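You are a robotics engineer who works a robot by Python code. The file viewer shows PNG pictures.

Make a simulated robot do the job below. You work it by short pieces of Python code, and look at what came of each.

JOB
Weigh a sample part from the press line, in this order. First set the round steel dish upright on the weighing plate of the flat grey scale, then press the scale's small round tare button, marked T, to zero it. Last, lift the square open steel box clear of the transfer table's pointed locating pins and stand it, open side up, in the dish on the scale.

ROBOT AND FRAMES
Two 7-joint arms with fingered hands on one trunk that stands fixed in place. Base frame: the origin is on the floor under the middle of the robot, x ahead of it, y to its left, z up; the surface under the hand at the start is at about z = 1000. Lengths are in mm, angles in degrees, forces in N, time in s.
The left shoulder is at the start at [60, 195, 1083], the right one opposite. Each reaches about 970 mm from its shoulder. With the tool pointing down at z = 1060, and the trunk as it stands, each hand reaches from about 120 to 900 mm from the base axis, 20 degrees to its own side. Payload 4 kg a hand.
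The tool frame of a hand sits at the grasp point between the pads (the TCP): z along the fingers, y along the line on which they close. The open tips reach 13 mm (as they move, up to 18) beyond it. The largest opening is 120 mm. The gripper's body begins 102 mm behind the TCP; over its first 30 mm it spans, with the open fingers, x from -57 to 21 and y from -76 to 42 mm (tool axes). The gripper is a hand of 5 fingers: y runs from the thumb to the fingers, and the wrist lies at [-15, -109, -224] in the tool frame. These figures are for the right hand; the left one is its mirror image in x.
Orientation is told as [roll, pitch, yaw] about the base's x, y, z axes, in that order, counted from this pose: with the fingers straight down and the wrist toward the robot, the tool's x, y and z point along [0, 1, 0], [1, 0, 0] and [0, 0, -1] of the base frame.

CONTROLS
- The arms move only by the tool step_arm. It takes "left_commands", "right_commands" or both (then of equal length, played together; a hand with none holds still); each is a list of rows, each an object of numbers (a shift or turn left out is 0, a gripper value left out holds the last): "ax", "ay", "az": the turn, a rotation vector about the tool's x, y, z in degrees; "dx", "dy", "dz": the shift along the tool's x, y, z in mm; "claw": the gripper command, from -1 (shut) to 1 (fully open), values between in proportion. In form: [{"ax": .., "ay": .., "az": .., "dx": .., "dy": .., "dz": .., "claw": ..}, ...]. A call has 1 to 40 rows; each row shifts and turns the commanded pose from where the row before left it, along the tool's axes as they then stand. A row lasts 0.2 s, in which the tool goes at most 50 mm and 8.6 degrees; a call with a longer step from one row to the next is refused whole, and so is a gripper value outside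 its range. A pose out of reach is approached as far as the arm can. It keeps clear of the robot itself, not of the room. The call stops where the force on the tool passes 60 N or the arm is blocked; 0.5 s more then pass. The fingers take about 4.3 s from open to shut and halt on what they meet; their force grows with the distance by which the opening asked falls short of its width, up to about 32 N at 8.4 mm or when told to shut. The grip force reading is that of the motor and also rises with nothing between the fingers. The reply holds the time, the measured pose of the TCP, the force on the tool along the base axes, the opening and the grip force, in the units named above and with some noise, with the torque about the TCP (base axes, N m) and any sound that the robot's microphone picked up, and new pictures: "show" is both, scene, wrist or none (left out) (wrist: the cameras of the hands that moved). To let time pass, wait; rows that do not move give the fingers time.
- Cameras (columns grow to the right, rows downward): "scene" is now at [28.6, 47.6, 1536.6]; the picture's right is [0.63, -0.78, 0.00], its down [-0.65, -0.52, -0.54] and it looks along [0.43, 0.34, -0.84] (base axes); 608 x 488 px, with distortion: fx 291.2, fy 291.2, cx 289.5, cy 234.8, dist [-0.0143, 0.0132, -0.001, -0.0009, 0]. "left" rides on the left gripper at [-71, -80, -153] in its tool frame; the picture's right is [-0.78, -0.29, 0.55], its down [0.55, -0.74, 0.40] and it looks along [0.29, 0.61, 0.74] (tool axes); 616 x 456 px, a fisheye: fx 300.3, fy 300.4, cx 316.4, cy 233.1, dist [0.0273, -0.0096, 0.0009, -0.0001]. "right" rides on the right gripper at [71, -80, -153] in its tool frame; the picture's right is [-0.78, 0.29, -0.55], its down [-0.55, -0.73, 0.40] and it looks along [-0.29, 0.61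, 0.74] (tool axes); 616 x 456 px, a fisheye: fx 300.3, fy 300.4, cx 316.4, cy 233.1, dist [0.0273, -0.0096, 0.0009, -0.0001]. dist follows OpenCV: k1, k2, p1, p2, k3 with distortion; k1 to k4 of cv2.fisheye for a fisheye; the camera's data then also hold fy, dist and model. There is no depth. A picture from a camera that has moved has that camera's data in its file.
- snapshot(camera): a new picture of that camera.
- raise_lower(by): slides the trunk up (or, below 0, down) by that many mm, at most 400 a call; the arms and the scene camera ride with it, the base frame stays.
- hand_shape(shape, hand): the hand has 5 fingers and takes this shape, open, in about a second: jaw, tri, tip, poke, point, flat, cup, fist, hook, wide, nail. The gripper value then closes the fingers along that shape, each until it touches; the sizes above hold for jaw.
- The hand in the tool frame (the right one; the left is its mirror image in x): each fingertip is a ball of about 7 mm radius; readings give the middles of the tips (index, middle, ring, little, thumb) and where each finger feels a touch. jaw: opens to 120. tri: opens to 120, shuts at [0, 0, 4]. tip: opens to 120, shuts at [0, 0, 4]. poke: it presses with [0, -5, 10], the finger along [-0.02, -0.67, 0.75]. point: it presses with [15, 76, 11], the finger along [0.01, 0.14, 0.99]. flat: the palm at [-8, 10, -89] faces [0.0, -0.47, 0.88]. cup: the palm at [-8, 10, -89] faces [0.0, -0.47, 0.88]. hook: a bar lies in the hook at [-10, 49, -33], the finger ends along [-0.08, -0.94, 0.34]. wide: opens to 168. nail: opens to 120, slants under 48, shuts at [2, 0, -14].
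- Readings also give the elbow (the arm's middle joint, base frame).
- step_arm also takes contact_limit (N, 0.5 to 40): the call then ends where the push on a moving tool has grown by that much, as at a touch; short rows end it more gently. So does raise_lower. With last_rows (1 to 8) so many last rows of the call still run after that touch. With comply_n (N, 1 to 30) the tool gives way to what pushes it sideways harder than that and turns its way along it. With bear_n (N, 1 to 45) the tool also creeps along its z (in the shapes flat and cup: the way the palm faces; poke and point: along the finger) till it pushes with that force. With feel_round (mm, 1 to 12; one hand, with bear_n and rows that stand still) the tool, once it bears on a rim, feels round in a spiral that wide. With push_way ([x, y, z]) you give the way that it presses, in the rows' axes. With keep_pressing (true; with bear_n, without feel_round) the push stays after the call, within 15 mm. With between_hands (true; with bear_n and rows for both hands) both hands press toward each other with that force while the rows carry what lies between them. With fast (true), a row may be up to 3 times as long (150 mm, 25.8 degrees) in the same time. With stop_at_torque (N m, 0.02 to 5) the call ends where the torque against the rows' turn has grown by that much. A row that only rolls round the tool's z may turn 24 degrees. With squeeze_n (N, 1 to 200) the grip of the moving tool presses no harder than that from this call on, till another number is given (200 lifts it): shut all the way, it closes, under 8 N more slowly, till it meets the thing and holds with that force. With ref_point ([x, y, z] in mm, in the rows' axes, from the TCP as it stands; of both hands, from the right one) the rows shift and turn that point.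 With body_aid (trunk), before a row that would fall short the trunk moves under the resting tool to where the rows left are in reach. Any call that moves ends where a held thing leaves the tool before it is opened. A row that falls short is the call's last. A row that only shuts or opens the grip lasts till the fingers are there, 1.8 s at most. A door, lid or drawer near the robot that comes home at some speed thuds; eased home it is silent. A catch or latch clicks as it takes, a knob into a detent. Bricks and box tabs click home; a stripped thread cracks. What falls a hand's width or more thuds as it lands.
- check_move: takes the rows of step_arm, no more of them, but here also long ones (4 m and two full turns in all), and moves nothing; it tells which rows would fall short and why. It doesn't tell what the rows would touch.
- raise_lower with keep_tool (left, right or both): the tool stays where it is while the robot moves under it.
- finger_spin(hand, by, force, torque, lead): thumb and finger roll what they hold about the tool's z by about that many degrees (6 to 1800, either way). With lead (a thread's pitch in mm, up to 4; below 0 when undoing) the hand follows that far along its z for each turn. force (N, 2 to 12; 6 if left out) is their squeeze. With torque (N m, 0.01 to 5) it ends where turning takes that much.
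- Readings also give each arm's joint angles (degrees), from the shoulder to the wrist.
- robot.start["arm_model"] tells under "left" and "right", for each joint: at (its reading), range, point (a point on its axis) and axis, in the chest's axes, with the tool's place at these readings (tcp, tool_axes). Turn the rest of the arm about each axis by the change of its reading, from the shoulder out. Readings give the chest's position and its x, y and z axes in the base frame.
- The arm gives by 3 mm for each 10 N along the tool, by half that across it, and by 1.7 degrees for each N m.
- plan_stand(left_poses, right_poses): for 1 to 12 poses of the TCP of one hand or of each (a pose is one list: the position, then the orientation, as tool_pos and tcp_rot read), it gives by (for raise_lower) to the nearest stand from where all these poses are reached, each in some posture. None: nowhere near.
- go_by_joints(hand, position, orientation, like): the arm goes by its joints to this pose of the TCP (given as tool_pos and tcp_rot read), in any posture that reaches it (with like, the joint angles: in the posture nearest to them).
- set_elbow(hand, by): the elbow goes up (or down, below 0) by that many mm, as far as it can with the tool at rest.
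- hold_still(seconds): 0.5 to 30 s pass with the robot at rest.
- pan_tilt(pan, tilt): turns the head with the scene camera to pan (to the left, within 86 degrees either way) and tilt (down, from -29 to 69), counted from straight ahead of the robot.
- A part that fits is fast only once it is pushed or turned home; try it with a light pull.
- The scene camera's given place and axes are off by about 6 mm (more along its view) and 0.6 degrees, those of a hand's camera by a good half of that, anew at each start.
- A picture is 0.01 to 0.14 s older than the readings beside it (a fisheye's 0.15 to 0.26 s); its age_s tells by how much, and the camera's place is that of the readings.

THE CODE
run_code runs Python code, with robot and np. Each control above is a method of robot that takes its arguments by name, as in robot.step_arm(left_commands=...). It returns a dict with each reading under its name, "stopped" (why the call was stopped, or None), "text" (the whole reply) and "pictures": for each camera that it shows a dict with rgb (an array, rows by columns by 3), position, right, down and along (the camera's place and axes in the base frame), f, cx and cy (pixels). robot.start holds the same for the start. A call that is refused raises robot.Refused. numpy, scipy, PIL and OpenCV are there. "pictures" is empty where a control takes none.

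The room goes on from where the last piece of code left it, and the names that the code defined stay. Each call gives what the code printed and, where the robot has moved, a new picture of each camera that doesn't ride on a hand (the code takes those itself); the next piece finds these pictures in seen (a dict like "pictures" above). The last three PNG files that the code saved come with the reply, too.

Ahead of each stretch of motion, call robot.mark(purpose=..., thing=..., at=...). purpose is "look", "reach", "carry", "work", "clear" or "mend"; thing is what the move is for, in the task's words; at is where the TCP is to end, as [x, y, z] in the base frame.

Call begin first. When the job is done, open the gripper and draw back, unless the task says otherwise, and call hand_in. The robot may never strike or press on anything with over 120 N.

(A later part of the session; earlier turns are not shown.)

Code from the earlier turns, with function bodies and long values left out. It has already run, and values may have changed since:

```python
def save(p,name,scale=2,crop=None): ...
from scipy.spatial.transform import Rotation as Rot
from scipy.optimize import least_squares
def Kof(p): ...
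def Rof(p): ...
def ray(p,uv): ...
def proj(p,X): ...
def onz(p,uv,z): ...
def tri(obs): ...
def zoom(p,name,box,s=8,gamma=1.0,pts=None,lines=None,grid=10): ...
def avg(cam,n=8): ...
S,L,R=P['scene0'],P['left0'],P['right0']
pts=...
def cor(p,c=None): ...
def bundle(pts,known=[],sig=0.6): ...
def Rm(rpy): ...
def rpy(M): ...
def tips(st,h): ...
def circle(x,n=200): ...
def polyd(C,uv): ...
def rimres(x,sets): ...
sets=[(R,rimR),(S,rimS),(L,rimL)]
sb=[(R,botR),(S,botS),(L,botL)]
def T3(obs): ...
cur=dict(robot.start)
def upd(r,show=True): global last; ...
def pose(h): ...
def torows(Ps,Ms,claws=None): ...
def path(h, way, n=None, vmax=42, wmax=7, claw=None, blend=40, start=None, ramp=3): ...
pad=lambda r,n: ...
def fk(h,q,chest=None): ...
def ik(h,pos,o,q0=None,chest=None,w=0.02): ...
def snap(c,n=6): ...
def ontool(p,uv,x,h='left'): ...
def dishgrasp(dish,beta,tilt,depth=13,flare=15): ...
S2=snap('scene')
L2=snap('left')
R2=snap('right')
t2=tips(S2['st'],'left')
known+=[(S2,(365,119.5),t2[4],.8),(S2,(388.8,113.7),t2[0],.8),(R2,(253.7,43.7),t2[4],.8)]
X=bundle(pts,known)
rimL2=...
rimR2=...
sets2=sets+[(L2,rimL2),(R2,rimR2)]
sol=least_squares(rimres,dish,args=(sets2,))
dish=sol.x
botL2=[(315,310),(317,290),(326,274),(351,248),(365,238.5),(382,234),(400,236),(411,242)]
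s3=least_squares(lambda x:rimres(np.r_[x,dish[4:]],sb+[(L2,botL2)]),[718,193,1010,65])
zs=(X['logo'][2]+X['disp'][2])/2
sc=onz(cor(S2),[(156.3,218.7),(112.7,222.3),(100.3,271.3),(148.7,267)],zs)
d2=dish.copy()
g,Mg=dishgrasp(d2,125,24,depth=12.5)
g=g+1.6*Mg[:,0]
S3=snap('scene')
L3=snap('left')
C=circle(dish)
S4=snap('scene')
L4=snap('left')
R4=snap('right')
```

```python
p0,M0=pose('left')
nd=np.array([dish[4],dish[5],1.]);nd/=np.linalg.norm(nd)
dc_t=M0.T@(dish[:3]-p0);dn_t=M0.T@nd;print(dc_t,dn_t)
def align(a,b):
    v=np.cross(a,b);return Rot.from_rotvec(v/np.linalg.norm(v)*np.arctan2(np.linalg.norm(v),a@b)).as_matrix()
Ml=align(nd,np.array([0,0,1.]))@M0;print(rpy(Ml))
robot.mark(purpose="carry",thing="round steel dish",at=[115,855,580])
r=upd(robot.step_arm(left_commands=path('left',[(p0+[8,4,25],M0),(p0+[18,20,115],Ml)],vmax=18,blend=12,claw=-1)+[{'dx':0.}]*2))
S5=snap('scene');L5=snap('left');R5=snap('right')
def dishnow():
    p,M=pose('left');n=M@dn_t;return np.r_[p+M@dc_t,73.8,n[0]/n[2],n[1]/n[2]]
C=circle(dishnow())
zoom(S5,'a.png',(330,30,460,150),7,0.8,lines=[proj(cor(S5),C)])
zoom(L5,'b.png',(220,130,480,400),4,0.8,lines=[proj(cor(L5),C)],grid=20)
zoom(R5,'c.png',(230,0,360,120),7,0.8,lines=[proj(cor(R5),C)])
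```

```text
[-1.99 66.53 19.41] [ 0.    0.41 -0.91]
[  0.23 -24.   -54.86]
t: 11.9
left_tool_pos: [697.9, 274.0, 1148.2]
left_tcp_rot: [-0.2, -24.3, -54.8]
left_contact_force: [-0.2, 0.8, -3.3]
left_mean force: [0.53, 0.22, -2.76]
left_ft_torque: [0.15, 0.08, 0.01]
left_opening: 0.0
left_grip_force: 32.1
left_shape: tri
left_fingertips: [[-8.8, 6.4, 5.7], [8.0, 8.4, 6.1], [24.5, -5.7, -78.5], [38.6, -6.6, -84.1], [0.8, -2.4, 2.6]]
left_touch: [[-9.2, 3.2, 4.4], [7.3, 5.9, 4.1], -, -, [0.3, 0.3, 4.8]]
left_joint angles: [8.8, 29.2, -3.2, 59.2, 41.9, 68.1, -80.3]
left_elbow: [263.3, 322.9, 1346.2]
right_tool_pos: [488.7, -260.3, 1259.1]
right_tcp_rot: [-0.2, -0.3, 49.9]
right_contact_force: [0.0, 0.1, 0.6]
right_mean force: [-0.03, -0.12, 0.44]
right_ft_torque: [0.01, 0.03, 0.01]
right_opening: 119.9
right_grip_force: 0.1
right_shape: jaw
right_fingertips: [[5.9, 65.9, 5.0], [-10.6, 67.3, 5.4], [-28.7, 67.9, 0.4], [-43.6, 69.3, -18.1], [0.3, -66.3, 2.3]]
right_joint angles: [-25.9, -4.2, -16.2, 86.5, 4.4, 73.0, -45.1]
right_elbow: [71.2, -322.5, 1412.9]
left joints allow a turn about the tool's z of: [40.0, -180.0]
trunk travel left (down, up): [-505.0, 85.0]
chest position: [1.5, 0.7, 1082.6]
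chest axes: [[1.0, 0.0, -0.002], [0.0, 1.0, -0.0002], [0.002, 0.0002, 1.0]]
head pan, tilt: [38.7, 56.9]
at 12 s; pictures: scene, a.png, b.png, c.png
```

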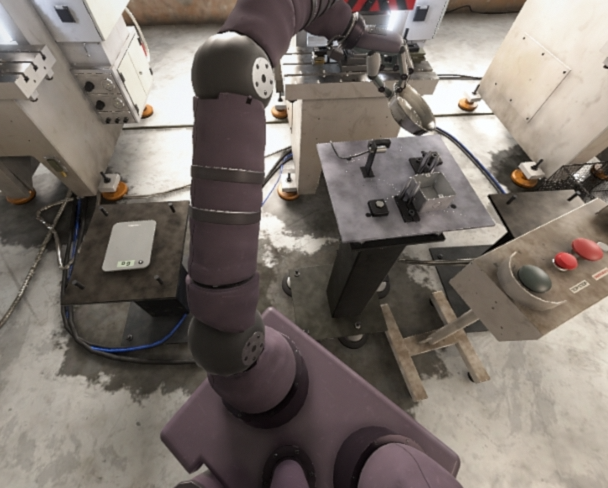

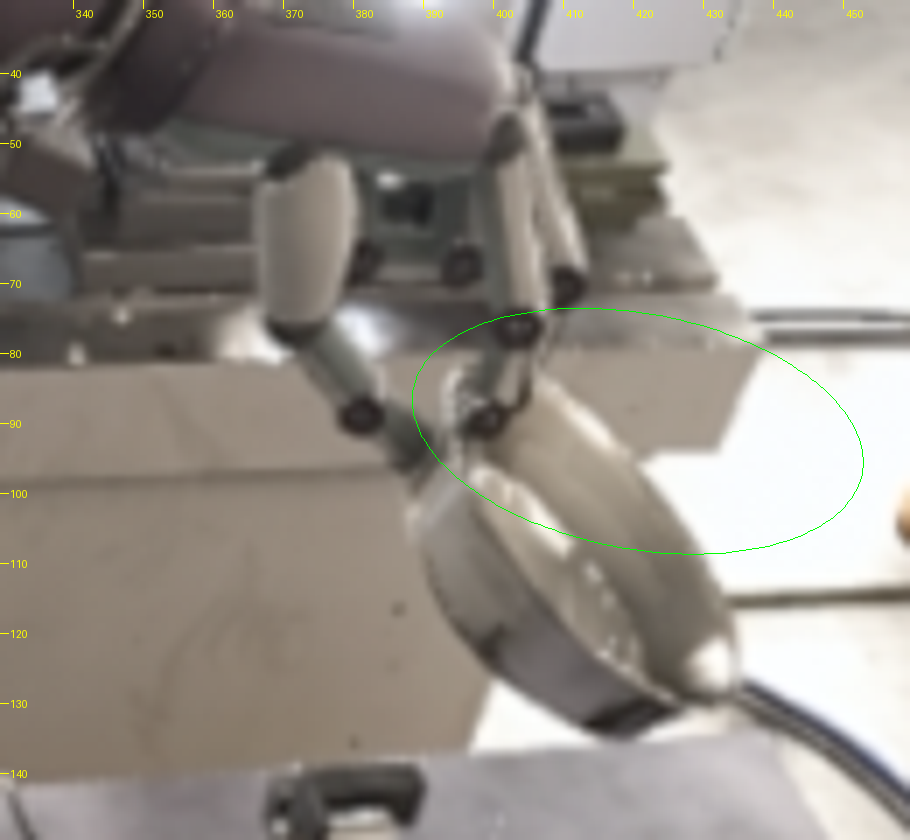

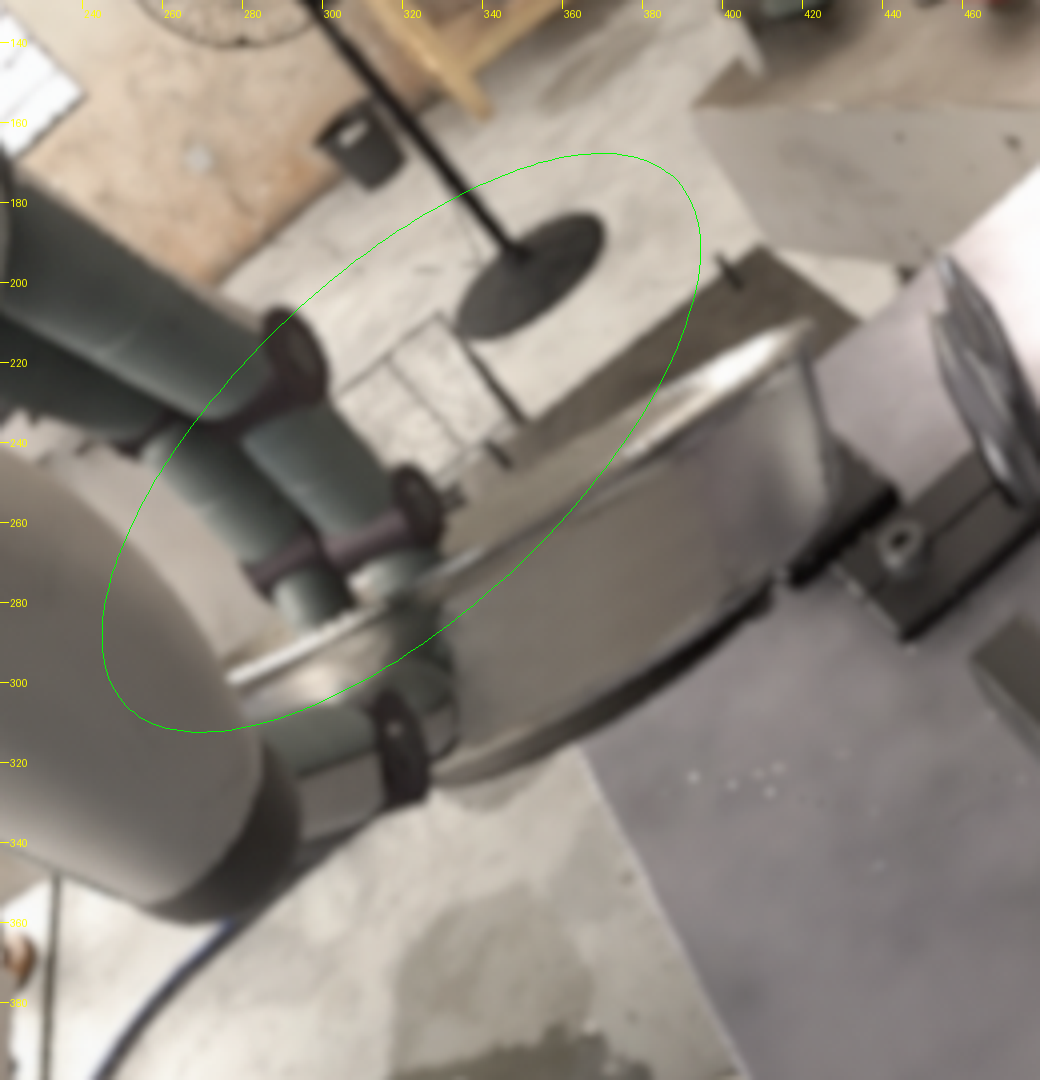

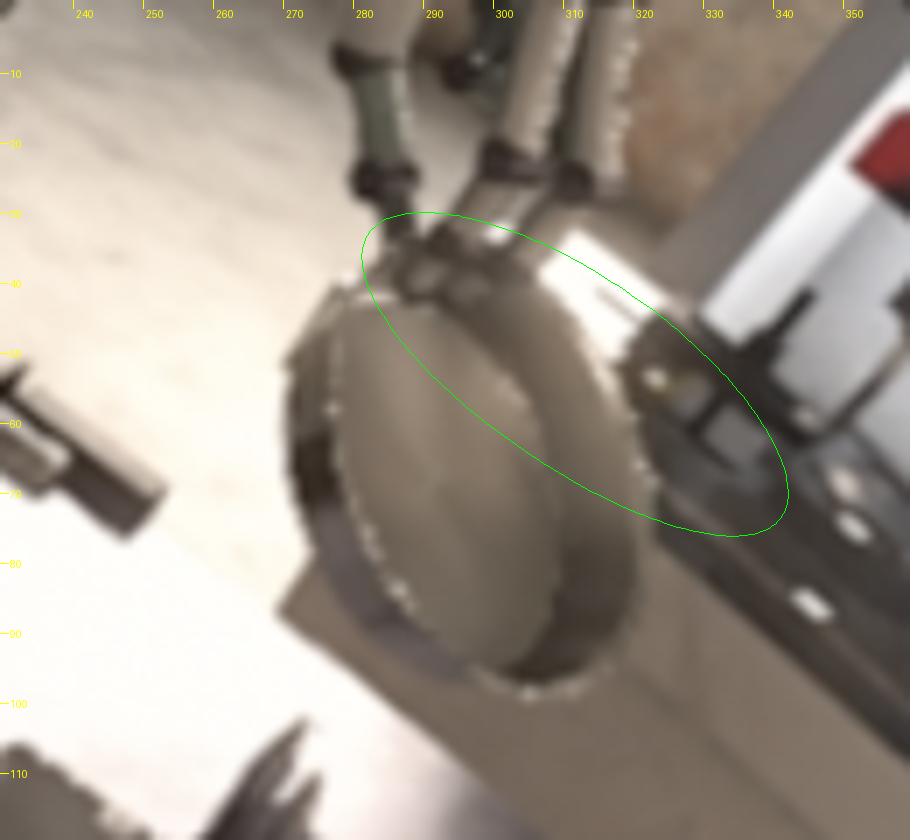

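```python
rS5=[(394,84),(393.5,91),(398,101),(407,114),(418,125),(428,130),(434,127),(433.5,119),(427,106),(417,94),(410,87)]
rR5=[(278,42),(277,50),(277.3,58),(279,67),(282,76),(287,85),(297,95),(305,98.5),(313,97),(319,91),(322.5,80),(321.5,66),(316,52),(307,40)]
rL5=[(278,299),(300,289),(335,271),(365,255),(400,231),(420,212),(400,217),(375,228),(345,246)]
s5=least_squares(lambda x:rimres(np.r_[x[:3],73.8,x[3:]],[(S5,rS5),(R5,rR5),(L5,rL5)]),[730,225,1110,.4,-.6]);x=s5.x;print(x,np.std(s5.fun))
n=np.r_[x[3:],1];n/=np.linalg.norm(n);p,M=pose('left');dc_t=M.T@(x[:3]-p);dn_t=M.T@n;print(dc_t,dn_t,np.degrees(np.arccos(n[2])))
r=upd(robot.hold_still(seconds=2),False)
def brief():
    for k in ['t','stopped','left_tool_pos','left_tcp_rot','left_contact_force','left_mean force','left_ft_torque','left_opening','left_grip_force','left_fingertips','left_touch','left_joint angles','left_elbow','chest position']:
        if k in last: print(k,last[k])
    for l in last['text'].split('\n'):
        if not l.startswith(('left_','right_','t:','chest','head','trunk','right joints')):print(l)
brief()
S6=snap('scene');L6=snap('left')
C=circle(dishnow())
zoom(S6,'a.png',(330,30,460,150),7,0.8,lines=[proj(cor(S6),C)])
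zoom(L6,'b.png',(220,130,480,400),4,0.8,lines=[proj(cor(L6),C)],grid=20)
```

```text
[ 727.69  210.44 1123.16    0.27   -0.49] 0.9768661771175798
[-12.12  52.69  51.3 ] [-0.05  0.8  -0.6 ] 29.157363748211612
t 13.9
stopped None
left_tool_pos [699.2, 273.3, 1147.4]
left_tcp_rot [0.2, -24.0, -55.0]
left_contact_force [0.5, -0.1, -2.3]
left_mean force [0.19, 0.22, -2.97]
left_ft_torque [0.15, 0.09, -0.02]
left_opening 0.0
left_grip_force 31.5
left_fingertips [[-9.7, 5.6, 6.3], [8.0, 8.4, 6.1], [24.5, -5.7, -78.5], [37.3, -7.0, -84.0], [-0.6, -3.8, 2.5]]
left_touch [[-10.3, 2.6, 4.7], [8.7, 5.7, 3.9], None, None, [-0.1, 0.2, 4.6]]
left_joint angles [8.6, 29.0, -3.3, 59.4, 41.6, 67.8, -80.5]
left_elbow [260.8, 323.8, 1344.1]
chest position [1.5, 0.7, 1082.6]
at 14 s; pictures: scene, a.png, b.png
```

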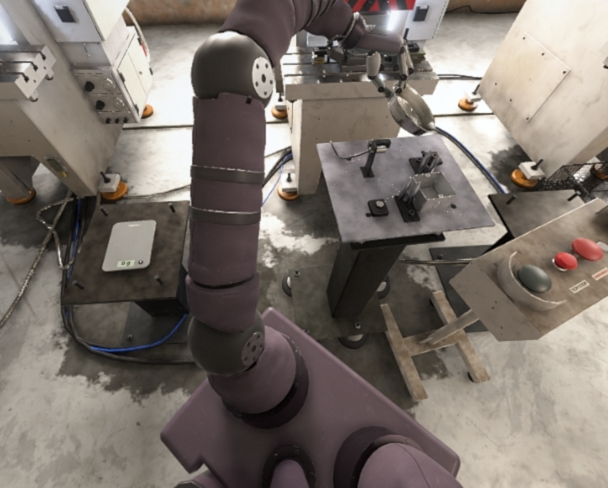

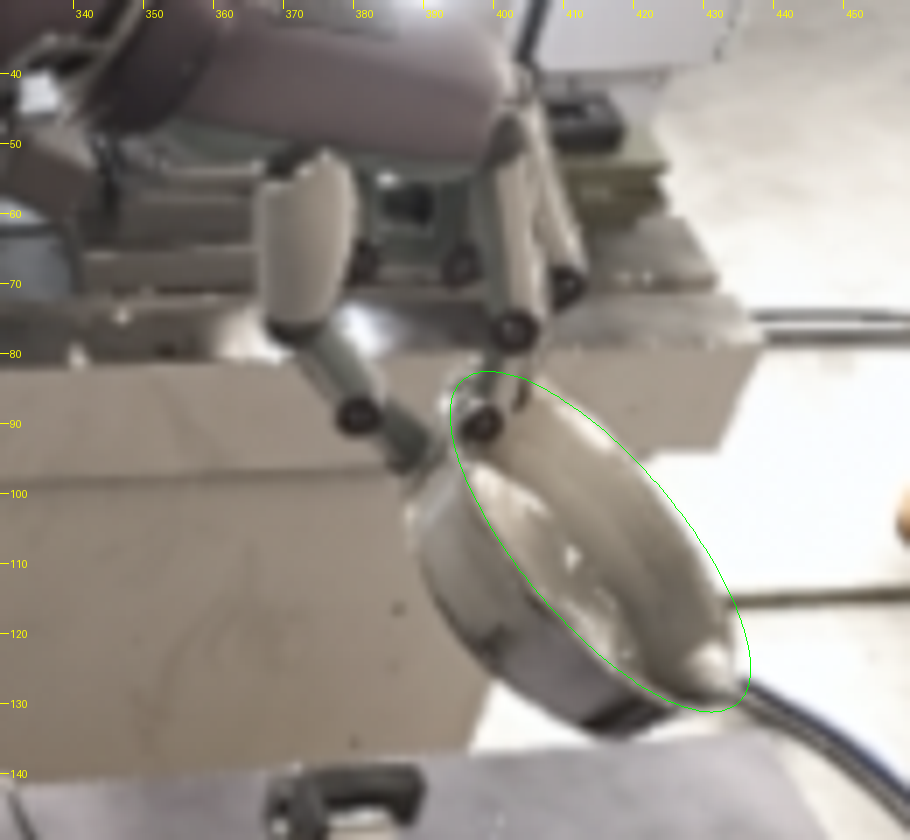

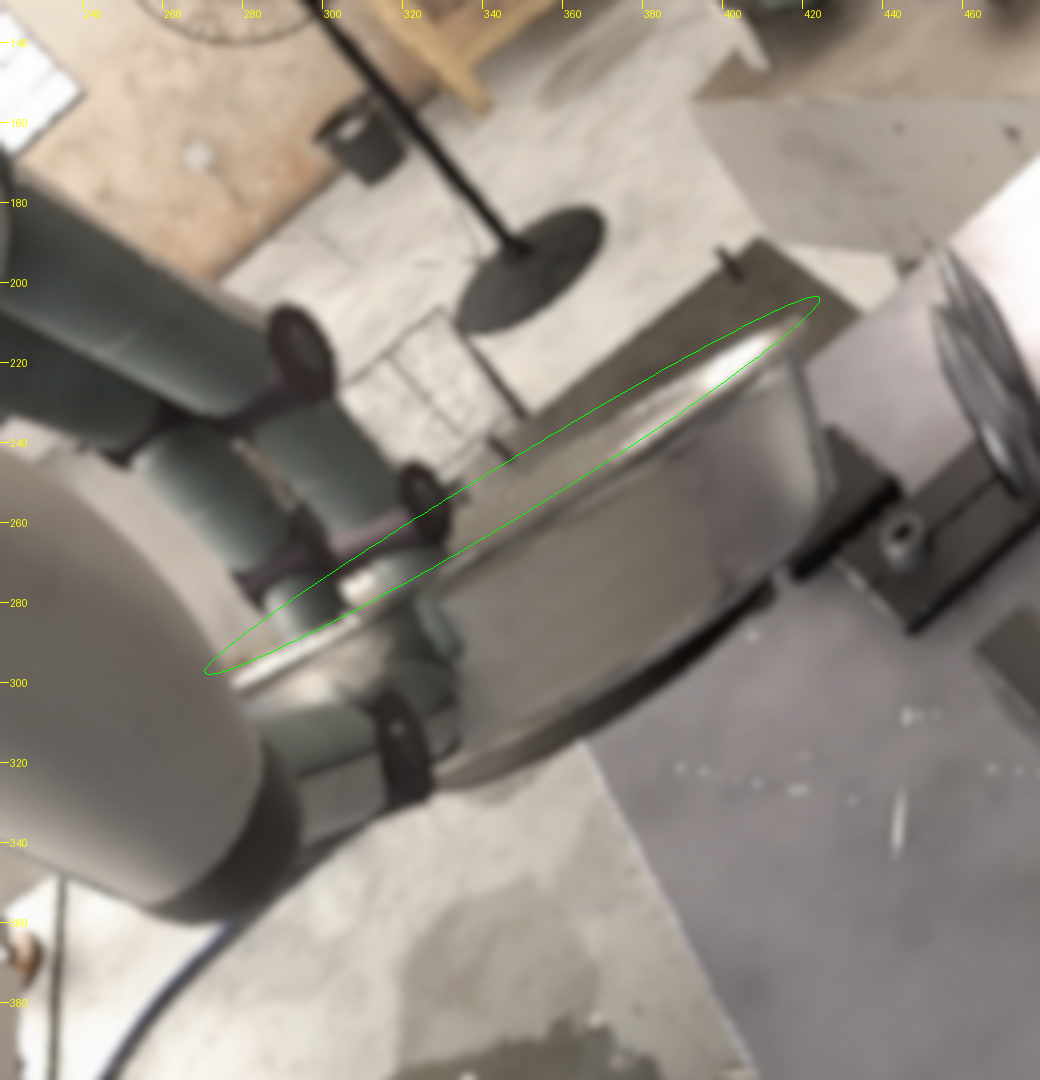

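```python
print('bed FL top',T3([(S,(286,84.5)),(R,(73.5,35))]))
print('bed FR top',T3([(S2,(438,79)),(R,(278,61)),(L,(322,60))]))
print('ctl box',T3([(S,(139,121)),(L,(181,422))]),T3([(S,(113,68)),(L,(193,391))]))
ax=np.array([0.70,0.715,0]);ax/=np.linalg.norm(ax)
goal=sc.mean(0)+20*ax;print(goal)
way=[([680,420,1160],[0,-24,-30]),([560,640,1090],[0,-25,10]),([340,810,900],[0,-27,48]),([110,855,700],[0,-28,75])]
rows=path('left',way,vmax=36,wmax=6,blend=110,claw=-1,ramp=5);print(len(rows))
print(robot.check_move(left_commands=rows)['text'])
q=cur['left_joint angles']
for w in way+[([100,855,578],[0,-28,75])]:
    q,e,el=ik('left',np.array(w[0]),w[1],q);print(w,q,round(e,2),el)
```

```text
bed FL top (array([977.64, 822.29, 843.32]), [[0.2, 0.8], [-0.1, -1.0]])
bed FR top (array([1437.19,  327.49,  848.11]), [[0.1, 0.5], [-0.0, -0.9], [0.3, 0.1]])
ctl box (array([ 407.68, 1064.29,  914.56]), [[-7.0, -10.8], [16.0, -0.5]]) (array([ 329.11,  706.83, 1202.78]), [[27.4, 2.3], [-17.1, 44.9]])
[118.15 921.69 556.31]
35
every row is in reach
left fingertips at the last pose, as now bent (base frame): [[123.0, 859.0, 695.0], [107.0, 867.0, 696.0], [77.0, 820.0, 765.0], [63.0, 820.0, 768.0], [111.0, 852.0, 693.0]]
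([680, 420, 1160], [0, -24, -30]) [ 14.21  21.82 -10.56  64.18  43.11  56.83 -74.17] 0.0 [ 218.81  345.62 1361.63]
([560, 640, 1090], [0, -25, 10]) [ 26.88  12.78 -20.36  81.68  56.29  33.01 -79.9 ] 0.01 [ 154.55  367.59 1377.47]
([340, 810, 900], [0, -27, 48]) [  46.23   26.64  -39.51   94.09  122.01   38.52 -129.09] 0.03 [ 170.25  437.65 1315.96]
([110, 855, 700], [0, -28, 75]) [  67.7    53.59  -41.46   92.64  156.78   55.81 -139.42] 0.01 [ 151.36  527.76 1160.25]
([100, 855, 578], [0, -28, 75]) [  75.48   70.83  -35.46   76.78  164.     56.69 -143.34] 0.01 [ 125.4   540.75 1049.46]
at 14 s; pictures: scene
```

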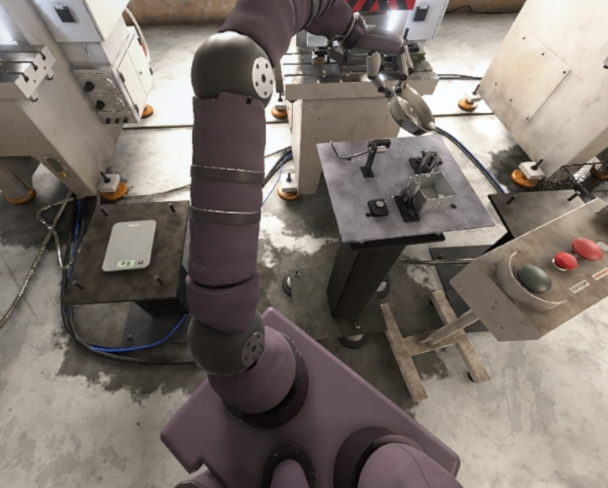

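```python
print(onz(cor(S2),[(113,190),(147,112),(20,195),(95,196)],0))
def simrows(rows,h='left',q=None,start=None,every=4):
    p,M=pose(h) if start is None else start
    q=np.array(cur[h+'_joint angles'] if q is None else q);mx=0
    for i,r in enumerate(rows):
        p=p+M@np.array([r.get(k,0) for k in('dx','dy','dz')]);M=M@Rot.from_rotvec([r.get(k,0) for k in('ax','ay','az')],degrees=True).as_matrix()
        q2,e,el=ik(h,p,M,q);mx=max(mx,np.abs(q2-q).max());q=q2
        if (i%every==every-1) or i==len(rows)-1:print(i,p.round(),q.round(),round(e,1),el.round())
    print('max step',mx);return q,(p,M)
for yaw in [35,46,60]:
    t=goal-66*np.array([np.cos(np.radians(yaw)),np.sin(np.radians(yaw)),0])
    way=[([680,420,1160],[0,-24,-35]),([560,640,1090],[0,-25,-5]),([340,810,900],[0,-27,yaw-22]),([t[0],t[1],700],[0,-28,yaw]),([t[0],t[1],578],[0,-28,yaw])]
    print(yaw);simrows(path('left',way,vmax=36,wmax=6,blend=110,claw=-1,ramp=5),every=8)
```

```text
[[ 334.19 1859.71    0.  ]
 [1034.41 2423.99    0.  ]
 [ -91.9  2308.13    0.  ]
 [ 224.91 1906.88    0.  ]]
35
7 [ 655.  459. 1144.] [ 20.  21. -11.  65.  46.  60. -79.] 0.0 [ 211.  360. 1358.]
15 [ 511.  676. 1047.] [ 43.  20. -18.  74.  65.  54. -96.] 0.0 [ 165.  408. 1346.]
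23 [319. 810. 886.] [  70.   36.  -20.   71.   87.   63. -117.] 0.0 [ 128.  496. 1257.]
31 [105. 873. 717.] [  93.   60.  -19.   53.  100.   68. -124.] 0.0 [  29.  546. 1110.]
38 [ 64. 884. 578.] [ 102.   93.  -21.    7.  101.   63. -111.] 0.0 [-25. 496. 919.]
max step 7.138165477643502
46
7 [ 655.  458. 1144.] [ 20.  21. -11.  65.  46.  60. -79.] 0.0 [ 211.  360. 1358.]
15 [ 513.  674. 1049.] [ 41.  18. -18.  76.  65.  51. -95.] 0.0 [ 162.  403. 1351.]
23 [323. 807. 889.] [  67.   31.  -21.   80.   94.   54. -121.] 0.0 [ 131.  479. 1282.]
31 [112. 865. 717.] [  89.   54.  -21.   68.  112.   62. -132.] 0.0 [  50.  543. 1144.]
38 [ 72. 874. 578.] [  96.   78.  -20.   42.  117.   60. -130.] 0.0 [  12.  535. 1001.]
max step 4.637512495010071
60
7 [ 656.  457. 1144.] [ 20.  21. -10.  65.  46.  60. -79.] 0.0 [ 212.  359. 1358.]
15 [ 516.  672. 1051.] [ 40.  17. -18.  78.  65.  47. -94.] 0.0 [ 158.  397. 1357.]
23 [329. 804. 892.] [  62.   26.  -23.   89.  107.   43. -127.] 0.0 [ 134.  459. 1306.]
31 [124. 856. 717.] [  83.   50.  -25.   82.  130.   57. -140.] 0.0 [  82.  536. 1172.]
38 [ 85. 865. 578.] [  89.   72.  -24.   62.  138.   57. -141.] 0.0 [  51.  545. 1037.]
max step 5.629177380032459
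at 14 s; pictures: none, as the robot has not moved
```

```python
yaw=58;t=goal-66*np.array([np.cos(np.radians(yaw)),np.sin(np.radians(yaw)),0])
way=[([680,420,1175],[0,-24,-35]),([560,640,1100],[0,-25,-5]),([340,810,900],[0,-27,yaw-22]),([t[0]+15,t[1],745],[0,-28,yaw-2]),([t[0],t[1],695],[0,-28,yaw])]
rows=path('left',way,vmax=34,wmax=6,blend=90,claw=-1,ramp=5);print(len(rows))
ck=robot.check_move(left_commands=rows)['text'];print(ck)
if ck.startswith('every'):
    robot.mark(purpose="carry",thing="round steel dish",at=[float(t[0]),float(t[1]),578])
    r=upd(robot.step_arm(left_commands=rows),False);brief()
    S7=snap('scene');L7=snap('left');R7=snap('right')
    C=circle(dishnow());scl=np.r_[sc,sc[:1]]
    def dense(Q,n=10): return np.concatenate([np.linspace(Q[i],Q[i+1],n) for i in range(len(Q)-1)])
    zoom(S7,'a.png',(40,160,200,310),6,0.8,lines=[proj(cor(S7),C)])
    zoom(L7,'b.png',(0,0,616,456),2,0.8,lines=[proj(cor(L7),C),proj(cor(L7),dense(scl))],pts=[proj(cor(L7),X['btn'])],grid=50)
    zoom(R7,'c.png',(10,0,140,115),7,0.8,lines=[proj(cor(R7),C)])
```

```text
38
every row is in reach
left fingertips at the last pose, as now bent (base frame): [[98.0, 867.0, 690.0], [84.0, 878.0, 691.0], [42.0, 842.0, 759.0], [28.0, 847.0, 763.0], [84.0, 863.0, 688.0]]
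t 22.9
stopped None
left_tool_pos [83.9, 865.6, 693.6]
left_tcp_rot [-0.3, -27.7, 58.0]
left_contact_force [-0.4, 0.3, -2.8]
left_ft_torque [-0.11, 0.09, 0.02]
left_opening 0.0
left_grip_force 32.0
left_fingertips [[-9.1, 5.9, 5.6], [8.9, 6.9, 5.2], [24.5, -5.7, -78.5], [39.1, -6.9, -83.3], [-0.1, -4.5, 3.0]]
left_touch [[-9.2, 3.6, 2.9], [9.6, 3.6, 2.9], None, None, [-0.1, -1.1, 5.2]]
left_joint angles [86.4, 54.4, -25.8, 77.0, 129.4, 58.8, -137.4]
left_elbow [63.6, 545.3, 1146.0]
chest position [0.3, 1.6, 1084.3]
left joints allow a turn about the tool's z of: [110.0, -40.0]
at 23 s; pictures: scene, a.png, b.png, c.png
```

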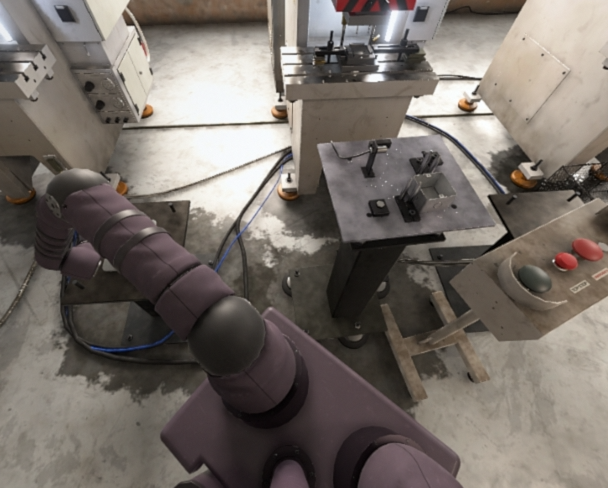

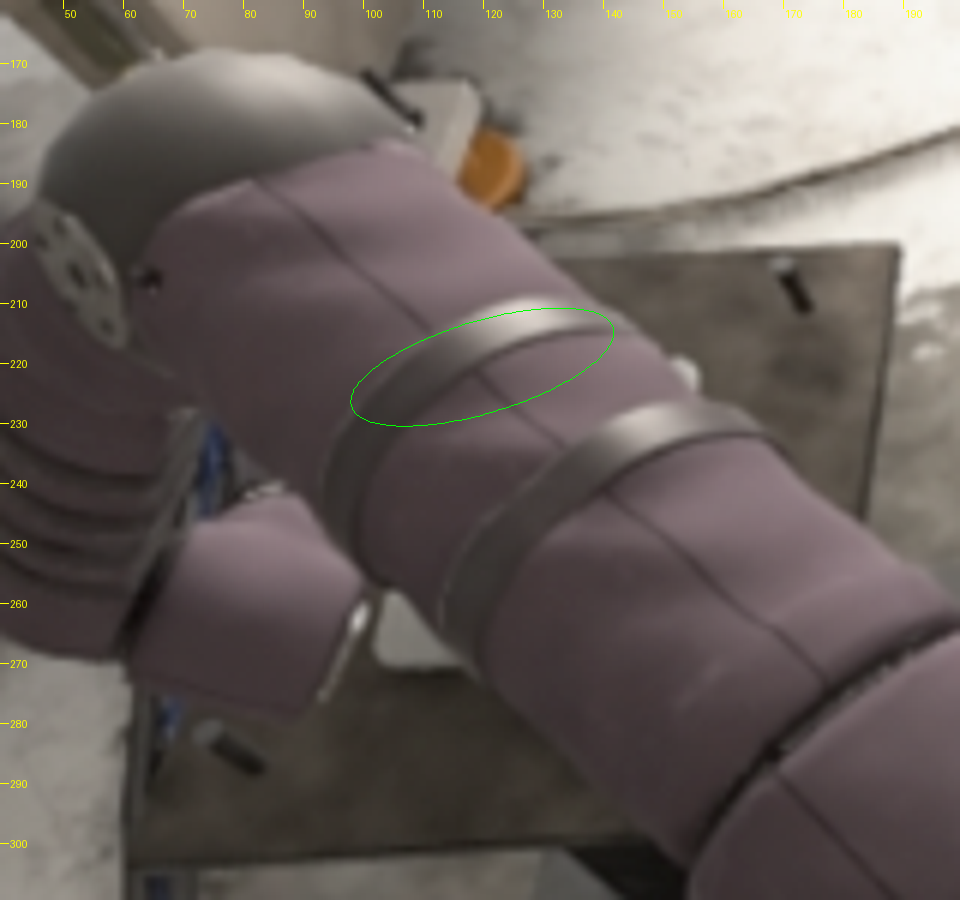

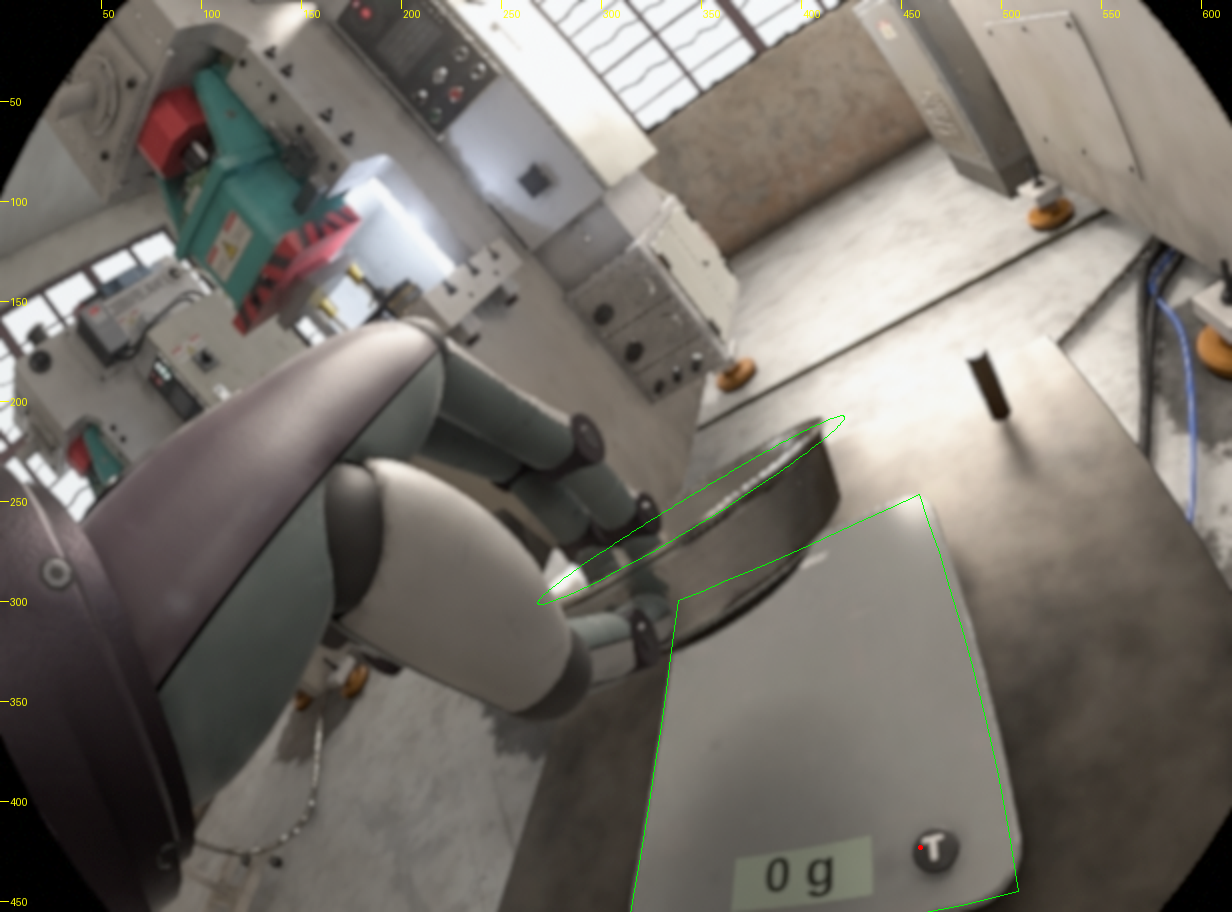

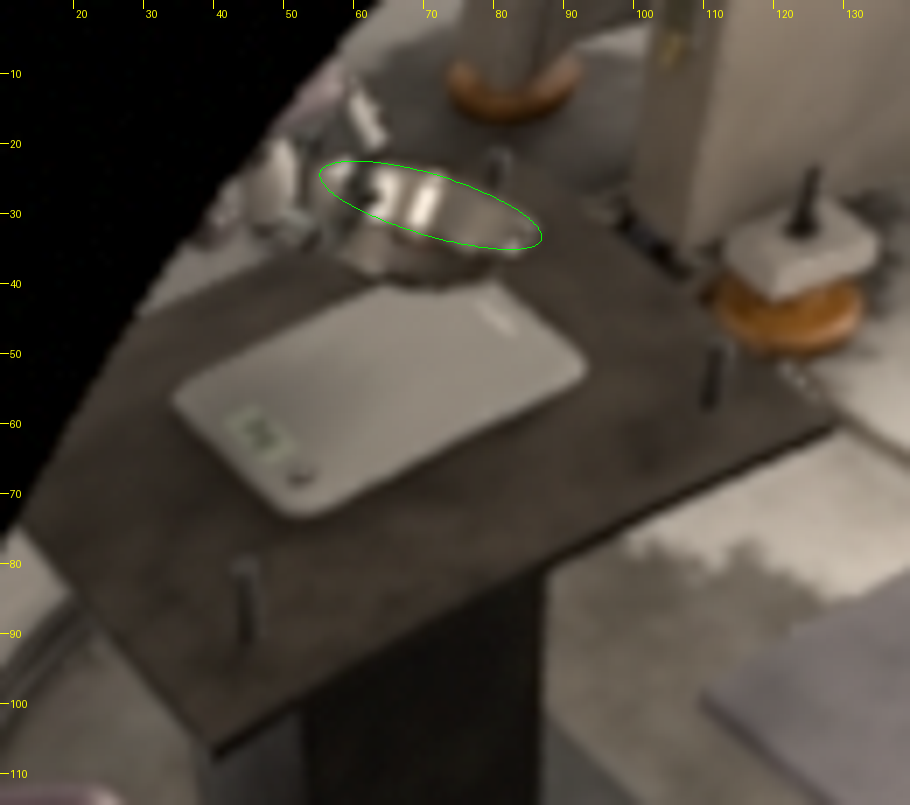

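```python
zoom(L7,'a.png',(350,395,530,456),6,0.8)
zoom(L7,'b.png',(260,160,540,340),4,0.7)
zoom(R7,'c.png',(40,5,110,60),12,0.6)
```

```text
at 23 s; pictures: a.png, b.png, c.png
```

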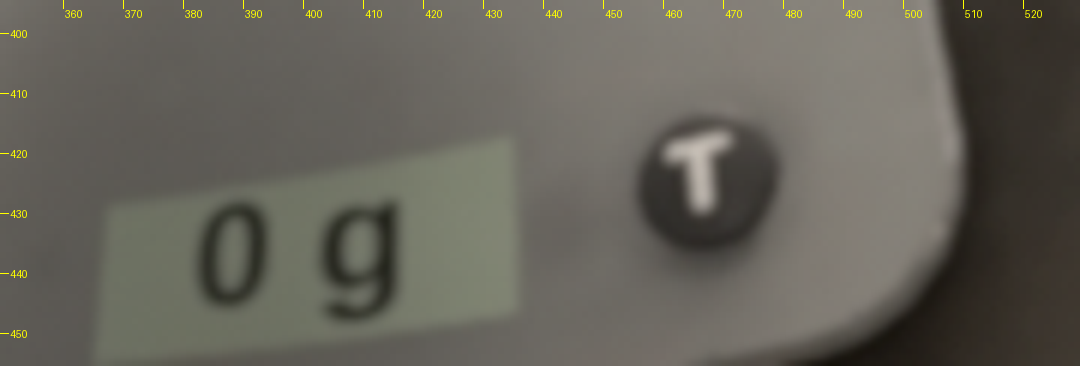

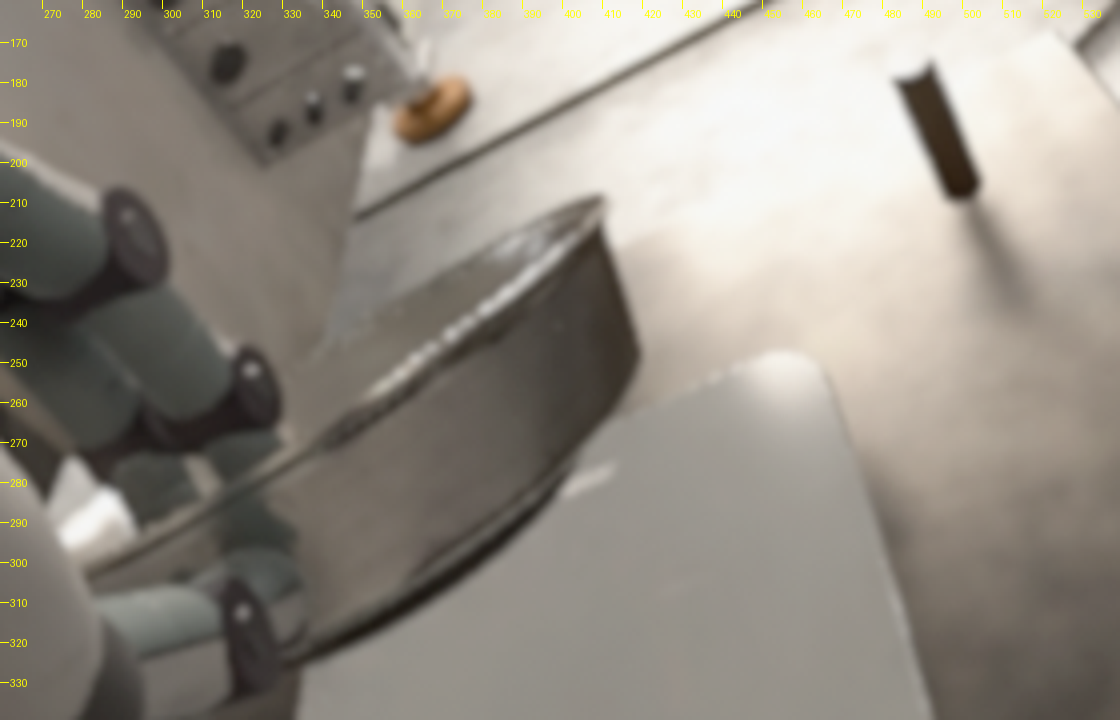

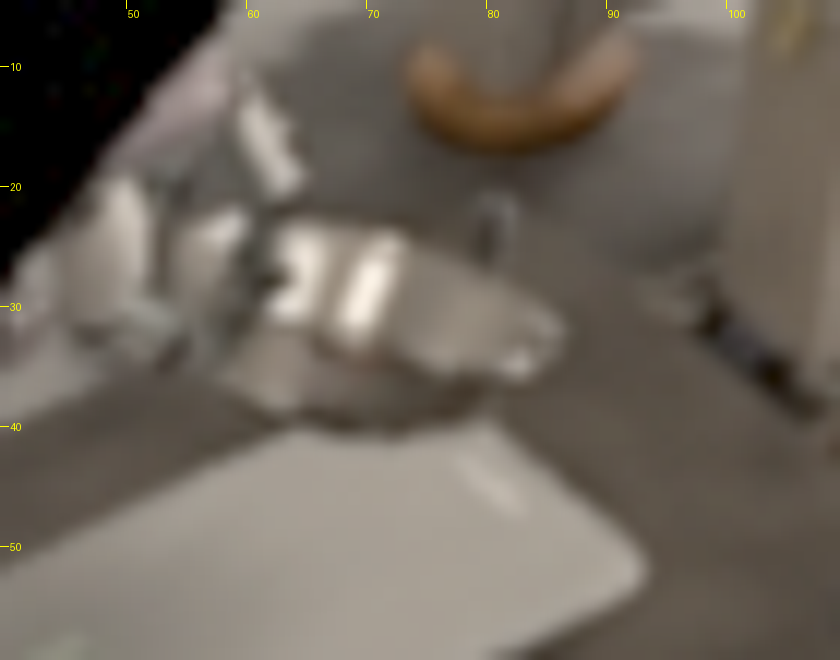

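```python
pts['btn']=[(S2,(140.1,261.4)),(R2,(52.3,67.4)),(L7,(466.3,423.5))]
pts['disp']=[(S2,(125.4,263)),(R2,(46.5,61.8)),(L7,(401.5,438))]
pts['peg1']=[(S2,(169.6,203.5)),(R2,(111.8,48.5)),(L,(327.3,430)),(L7,(487.3,176))]
import io,contextlib
with contextlib.redirect_stdout(io.StringIO()) as f: X=bundle(pts,known)
print('\n'.join(f.getvalue().split('\n')[:2]+f.getvalue().split('\n')[-9:]))
zs=X['disp'][2]
sc=onz(cor(S2),[(156.3,218.7),(112.7,222.3),(100.3,271.3),(148.7,267)],zs);print(sc,sc.mean(0))
E=onz(cor(L7),[(468,260),(483,310),(504,400),(415,264),(440,252.5),(334,330),(318,440),(470,453),(367,429),(435,417),(436,447)],zs)
lat=np.array([ax[1],-ax[0],0]);print(np.c_[(E-sc.mean(0))@ax,(E-sc.mean(0))@lat])
rL7=[(282,301),(310,287),(330,274),(355,256),(380,237),(398,222),(408,211),(395,214.5),(375,225.5),(350,241)]
rR7=[(57,23.5),(64,23),(72,24.5),(80,28),(85.5,31.5),(83,35.3),(77,35.3),(69,33.3),(63,31)]
p,M=pose('left')
def f(x):
    n=np.r_[x[3:],1];n/=np.linalg.norm(n);v=p+M@[0,1.5,4]-x[:3];h=v@n;rad=np.linalg.norm(v-h*n)
    return np.r_[rimres(np.r_[x[:3],73.8,x[3:]],[(L7,rL7)]),0.5*rimres(np.r_[x[:3],73.8,x[3:]],[(R7,rR7)]),(rad-(71+h*.28))/1.5]
s7=least_squares(f,dishnow()[[0,1,2,4,5]]);x=s7.x;print(x,s7.fun)
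n=np.r_[x[3:],1];n/=np.linalg.norm(n);dc_t=M.T@(x[:3]-p);dn_t=M.T@n;print(dc_t,dn_t,np.degrees(np.arccos(n[2])),np.degrees(np.arctan2(n[1],n[0])),(p+M@[0,1.5,4]-x[:3])@n)
cs=[circle(dishnow())]
for H,Rb in [(28,65),(32,62)]:
    B=circle(np.r_[x[:3]-H*n,Rb,x[3:]]);cs.append(B);print(B[np.argmin(B[:,2])])
zoom(L7,'b.png',(260,180,460,350),5,0.7,lines=[proj(cor(L7),c) for c in cs])
```

```text
tabfar [ 616.56   99.08 1049.58] [[-0.1, -0.1], [0.0, -0.2], [-0.2, 0.1], [0.2, -0.1], [-0.1, 0.2]]
tabnear [ 574.3    49.37 1049.68] [[-0.1, 0.2], [-0.1, -0.2], [-0.2, -0.2], [0.2, -0.1], [0.0, 0.2]]
dishc [ 718.69  193.83 1015.56] [[0.2, 0.1], [0.1, -0.3]]
btn [ 83.7  799.68 567.31] [[0.1, -0.0], [0.0, -0.0], [-0.0, 0.0]]
peg1 [322.07 906.56 599.93] [[0.2, 0.0], [0.2, -0.5], [0.3, -0.0], [-0.1, 0.1]]
peg2 [ 80.86 682.58 598.94] [[-0.0, -0.1], [-0.1, 0.1]]
peg3 [ 131.69 1113.36  596.74] [[0.0, -0.0], [-0.0, 0.0]]
logo [168.78 963.04 566.39] [[0.0, -0.1], [-0.1, 0.1]]
disp [ 45.32 836.44 566.96] [[0.2, -0.0], [-0.5, 0.1], [-0.0, -0.1]]
{'scene': array([-5.23, -0.69, -4.54,  0.2 ,  0.59, -0.3 ]), 'left': array([ 0.87,  0.98, -0.22, -0.06,  0.44,  0.1 ]), 'right': array([ 4.28,  0.41,  6.37,  0.02,  0.09, -0.09])}

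[[ 245.9   915.59  566.96]
 [ 122.56 1038.41  566.96]
 [ -33.08  878.65  566.96]
 [  89.19  755.72  566.96]] [106.14 897.09 566.96]
[[  80.18   84.97]
 [  11.55   83.64]
 [ -75.53   82.45]
 [ 112.14   24.08]
 [ 111.74   57.18]
 [  57.76  -88.56]
 [ -78.93  -86.77]
 [-108.55   52.76]
 [ -72.92  -33.92]
 [ -73.53   27.8 ]
 [ -98.49   27.53]]
[122.59 923.95 674.84   0.25   0.38] [-0.94  0.86  0.6  -0.16 -0.44 -0.36 -0.01 -0.22 -0.02  0.1  -0.42 -0.05  0.01 -0.27  0.08  0.9   0.86  0.5   0.17  0.06]
[-1.63 53.24 49.15] [-0.01  0.79 -0.62] 24.268210729518977 56.71912942711747 -12.954575737236253
[148.77 963.88 622.6 ]
[146.36 960.22 620.18]
at 23 s; pictures: b.png
```

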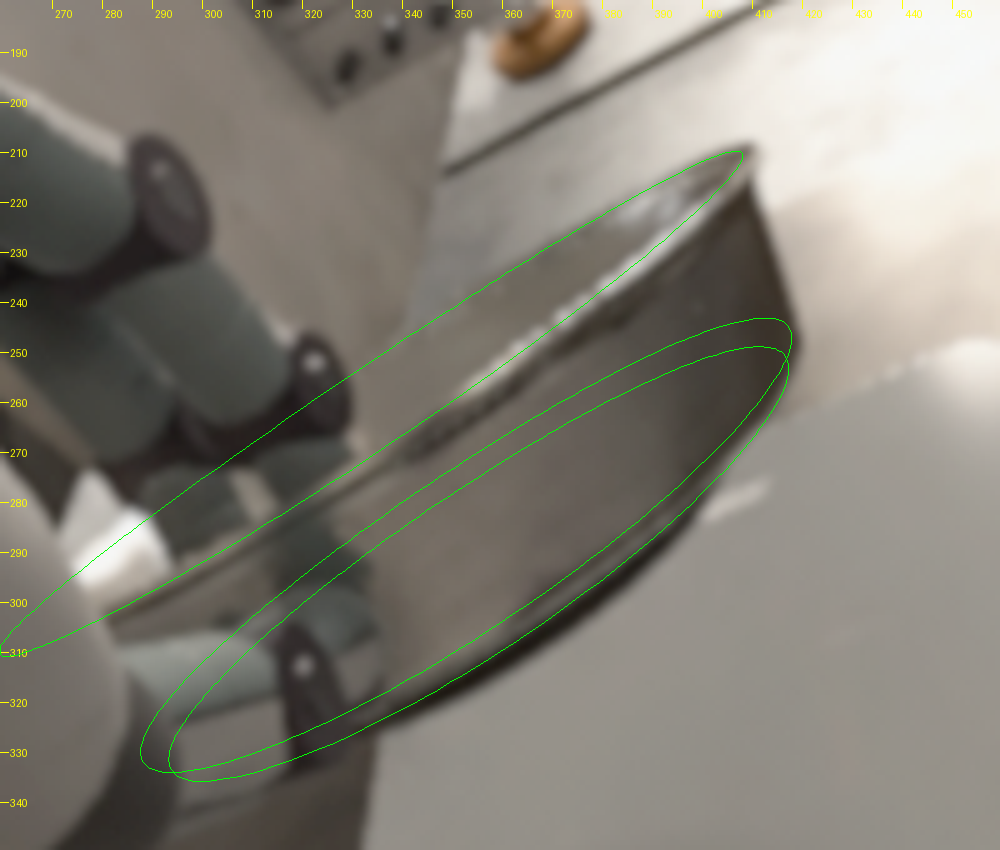

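```python
scc=sc.mean(0)-1.5*lat;goal=scc+22*ax;print(goal)
p,M=pose('left');dd=dishnow();n=M@dn_t
B=circle(np.r_[dd[:3]-33*n,62,dd[4:]]);low=B[np.argmin(B[:,2])]
hd=np.r_[n[:2],0];hd/=np.linalg.norm(hd)
piv=goal+62*hd;piv[2]=566
pin0=p+M@[0,1,4]+(piv-low)
rv=Rot.from_matrix(align(n,np.array([0,0,1.]))).as_rotvec()
way=[]
for s in np.linspace(0,1,7):
    Ms=Rm([0,-28+4*s,58]);pin=piv+Rot.from_rotvec(rv*s).apply(pin0-piv);way.append((pin-Ms@[0,1,4],Ms));print(way[-1][0])
robot.mark(purpose="carry",thing="round steel dish",at=[float(v) for v in way[-1][0]])
rows=path('left',way[:6],vmax=8,blend=6,claw=-1,ramp=2);print(len(rows))
r=upd(robot.step_arm(left_commands=rows+[{'dx':0.}]*2),False);brief()
L8=snap('left');R8=snap('right')
C=circle(np.r_[goal[:2],599,73.8,0,0])
zoom(L8,'b.png',(0,0,616,456),2,0.8,lines=[proj(cor(L8),C)],pts=[proj(cor(L8),X['btn'])],grid=50)
zoom(R8,'c.png',(20,10,120,90),8,0.7,lines=[proj(cor(R8),C)])
```

```text
[120.46 913.86 566.96]
[ 92.25 871.39 640.31]
[ 89.66 867.45 632.39]
[ 87.39 863.99 624.16]
[ 85.44 861.02 615.65]
[ 83.83 858.57 606.9 ]
[ 82.56 856.64 597.97]
[ 81.64 855.24 588.9 ]
15
t 26.3
stopped None
left_tool_pos [83.1, 856.4, 598.3]
left_tcp_rot [0.1, -25.3, 58.0]
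left_contact_force [-1.0, 0.7, 3.3]
left_mean force [-0.25, -0.22, 2.71]
left_ft_torque [-0.04, -0.04, 0.03]
left_opening 0.0
left_grip_force 32.0
left_fingertips [[-9.2, 3.8, 4.0], [8.8, 5.2, 2.8], [24.5, -5.7, -78.5], [39.1, -6.9, -83.3], [0.1, -6.0, 3.7]]
left_touch [[-8.6, 0.7, 3.9], [9.1, 1.4, 1.9], None, None, [0.0, -2.8, 3.5]]
left_joint angles [87.8, 67.1, -25.0, 66.5, 133.1, 56.5, -139.1]
left_elbow [57.8, 548.7, 1066.8]
chest position [0.2, 1.1, 1084.4]
left joints allow a turn about the tool's z of: [80.0, -40.0]
at 26 s; pictures: scene, b.png, c.png
```

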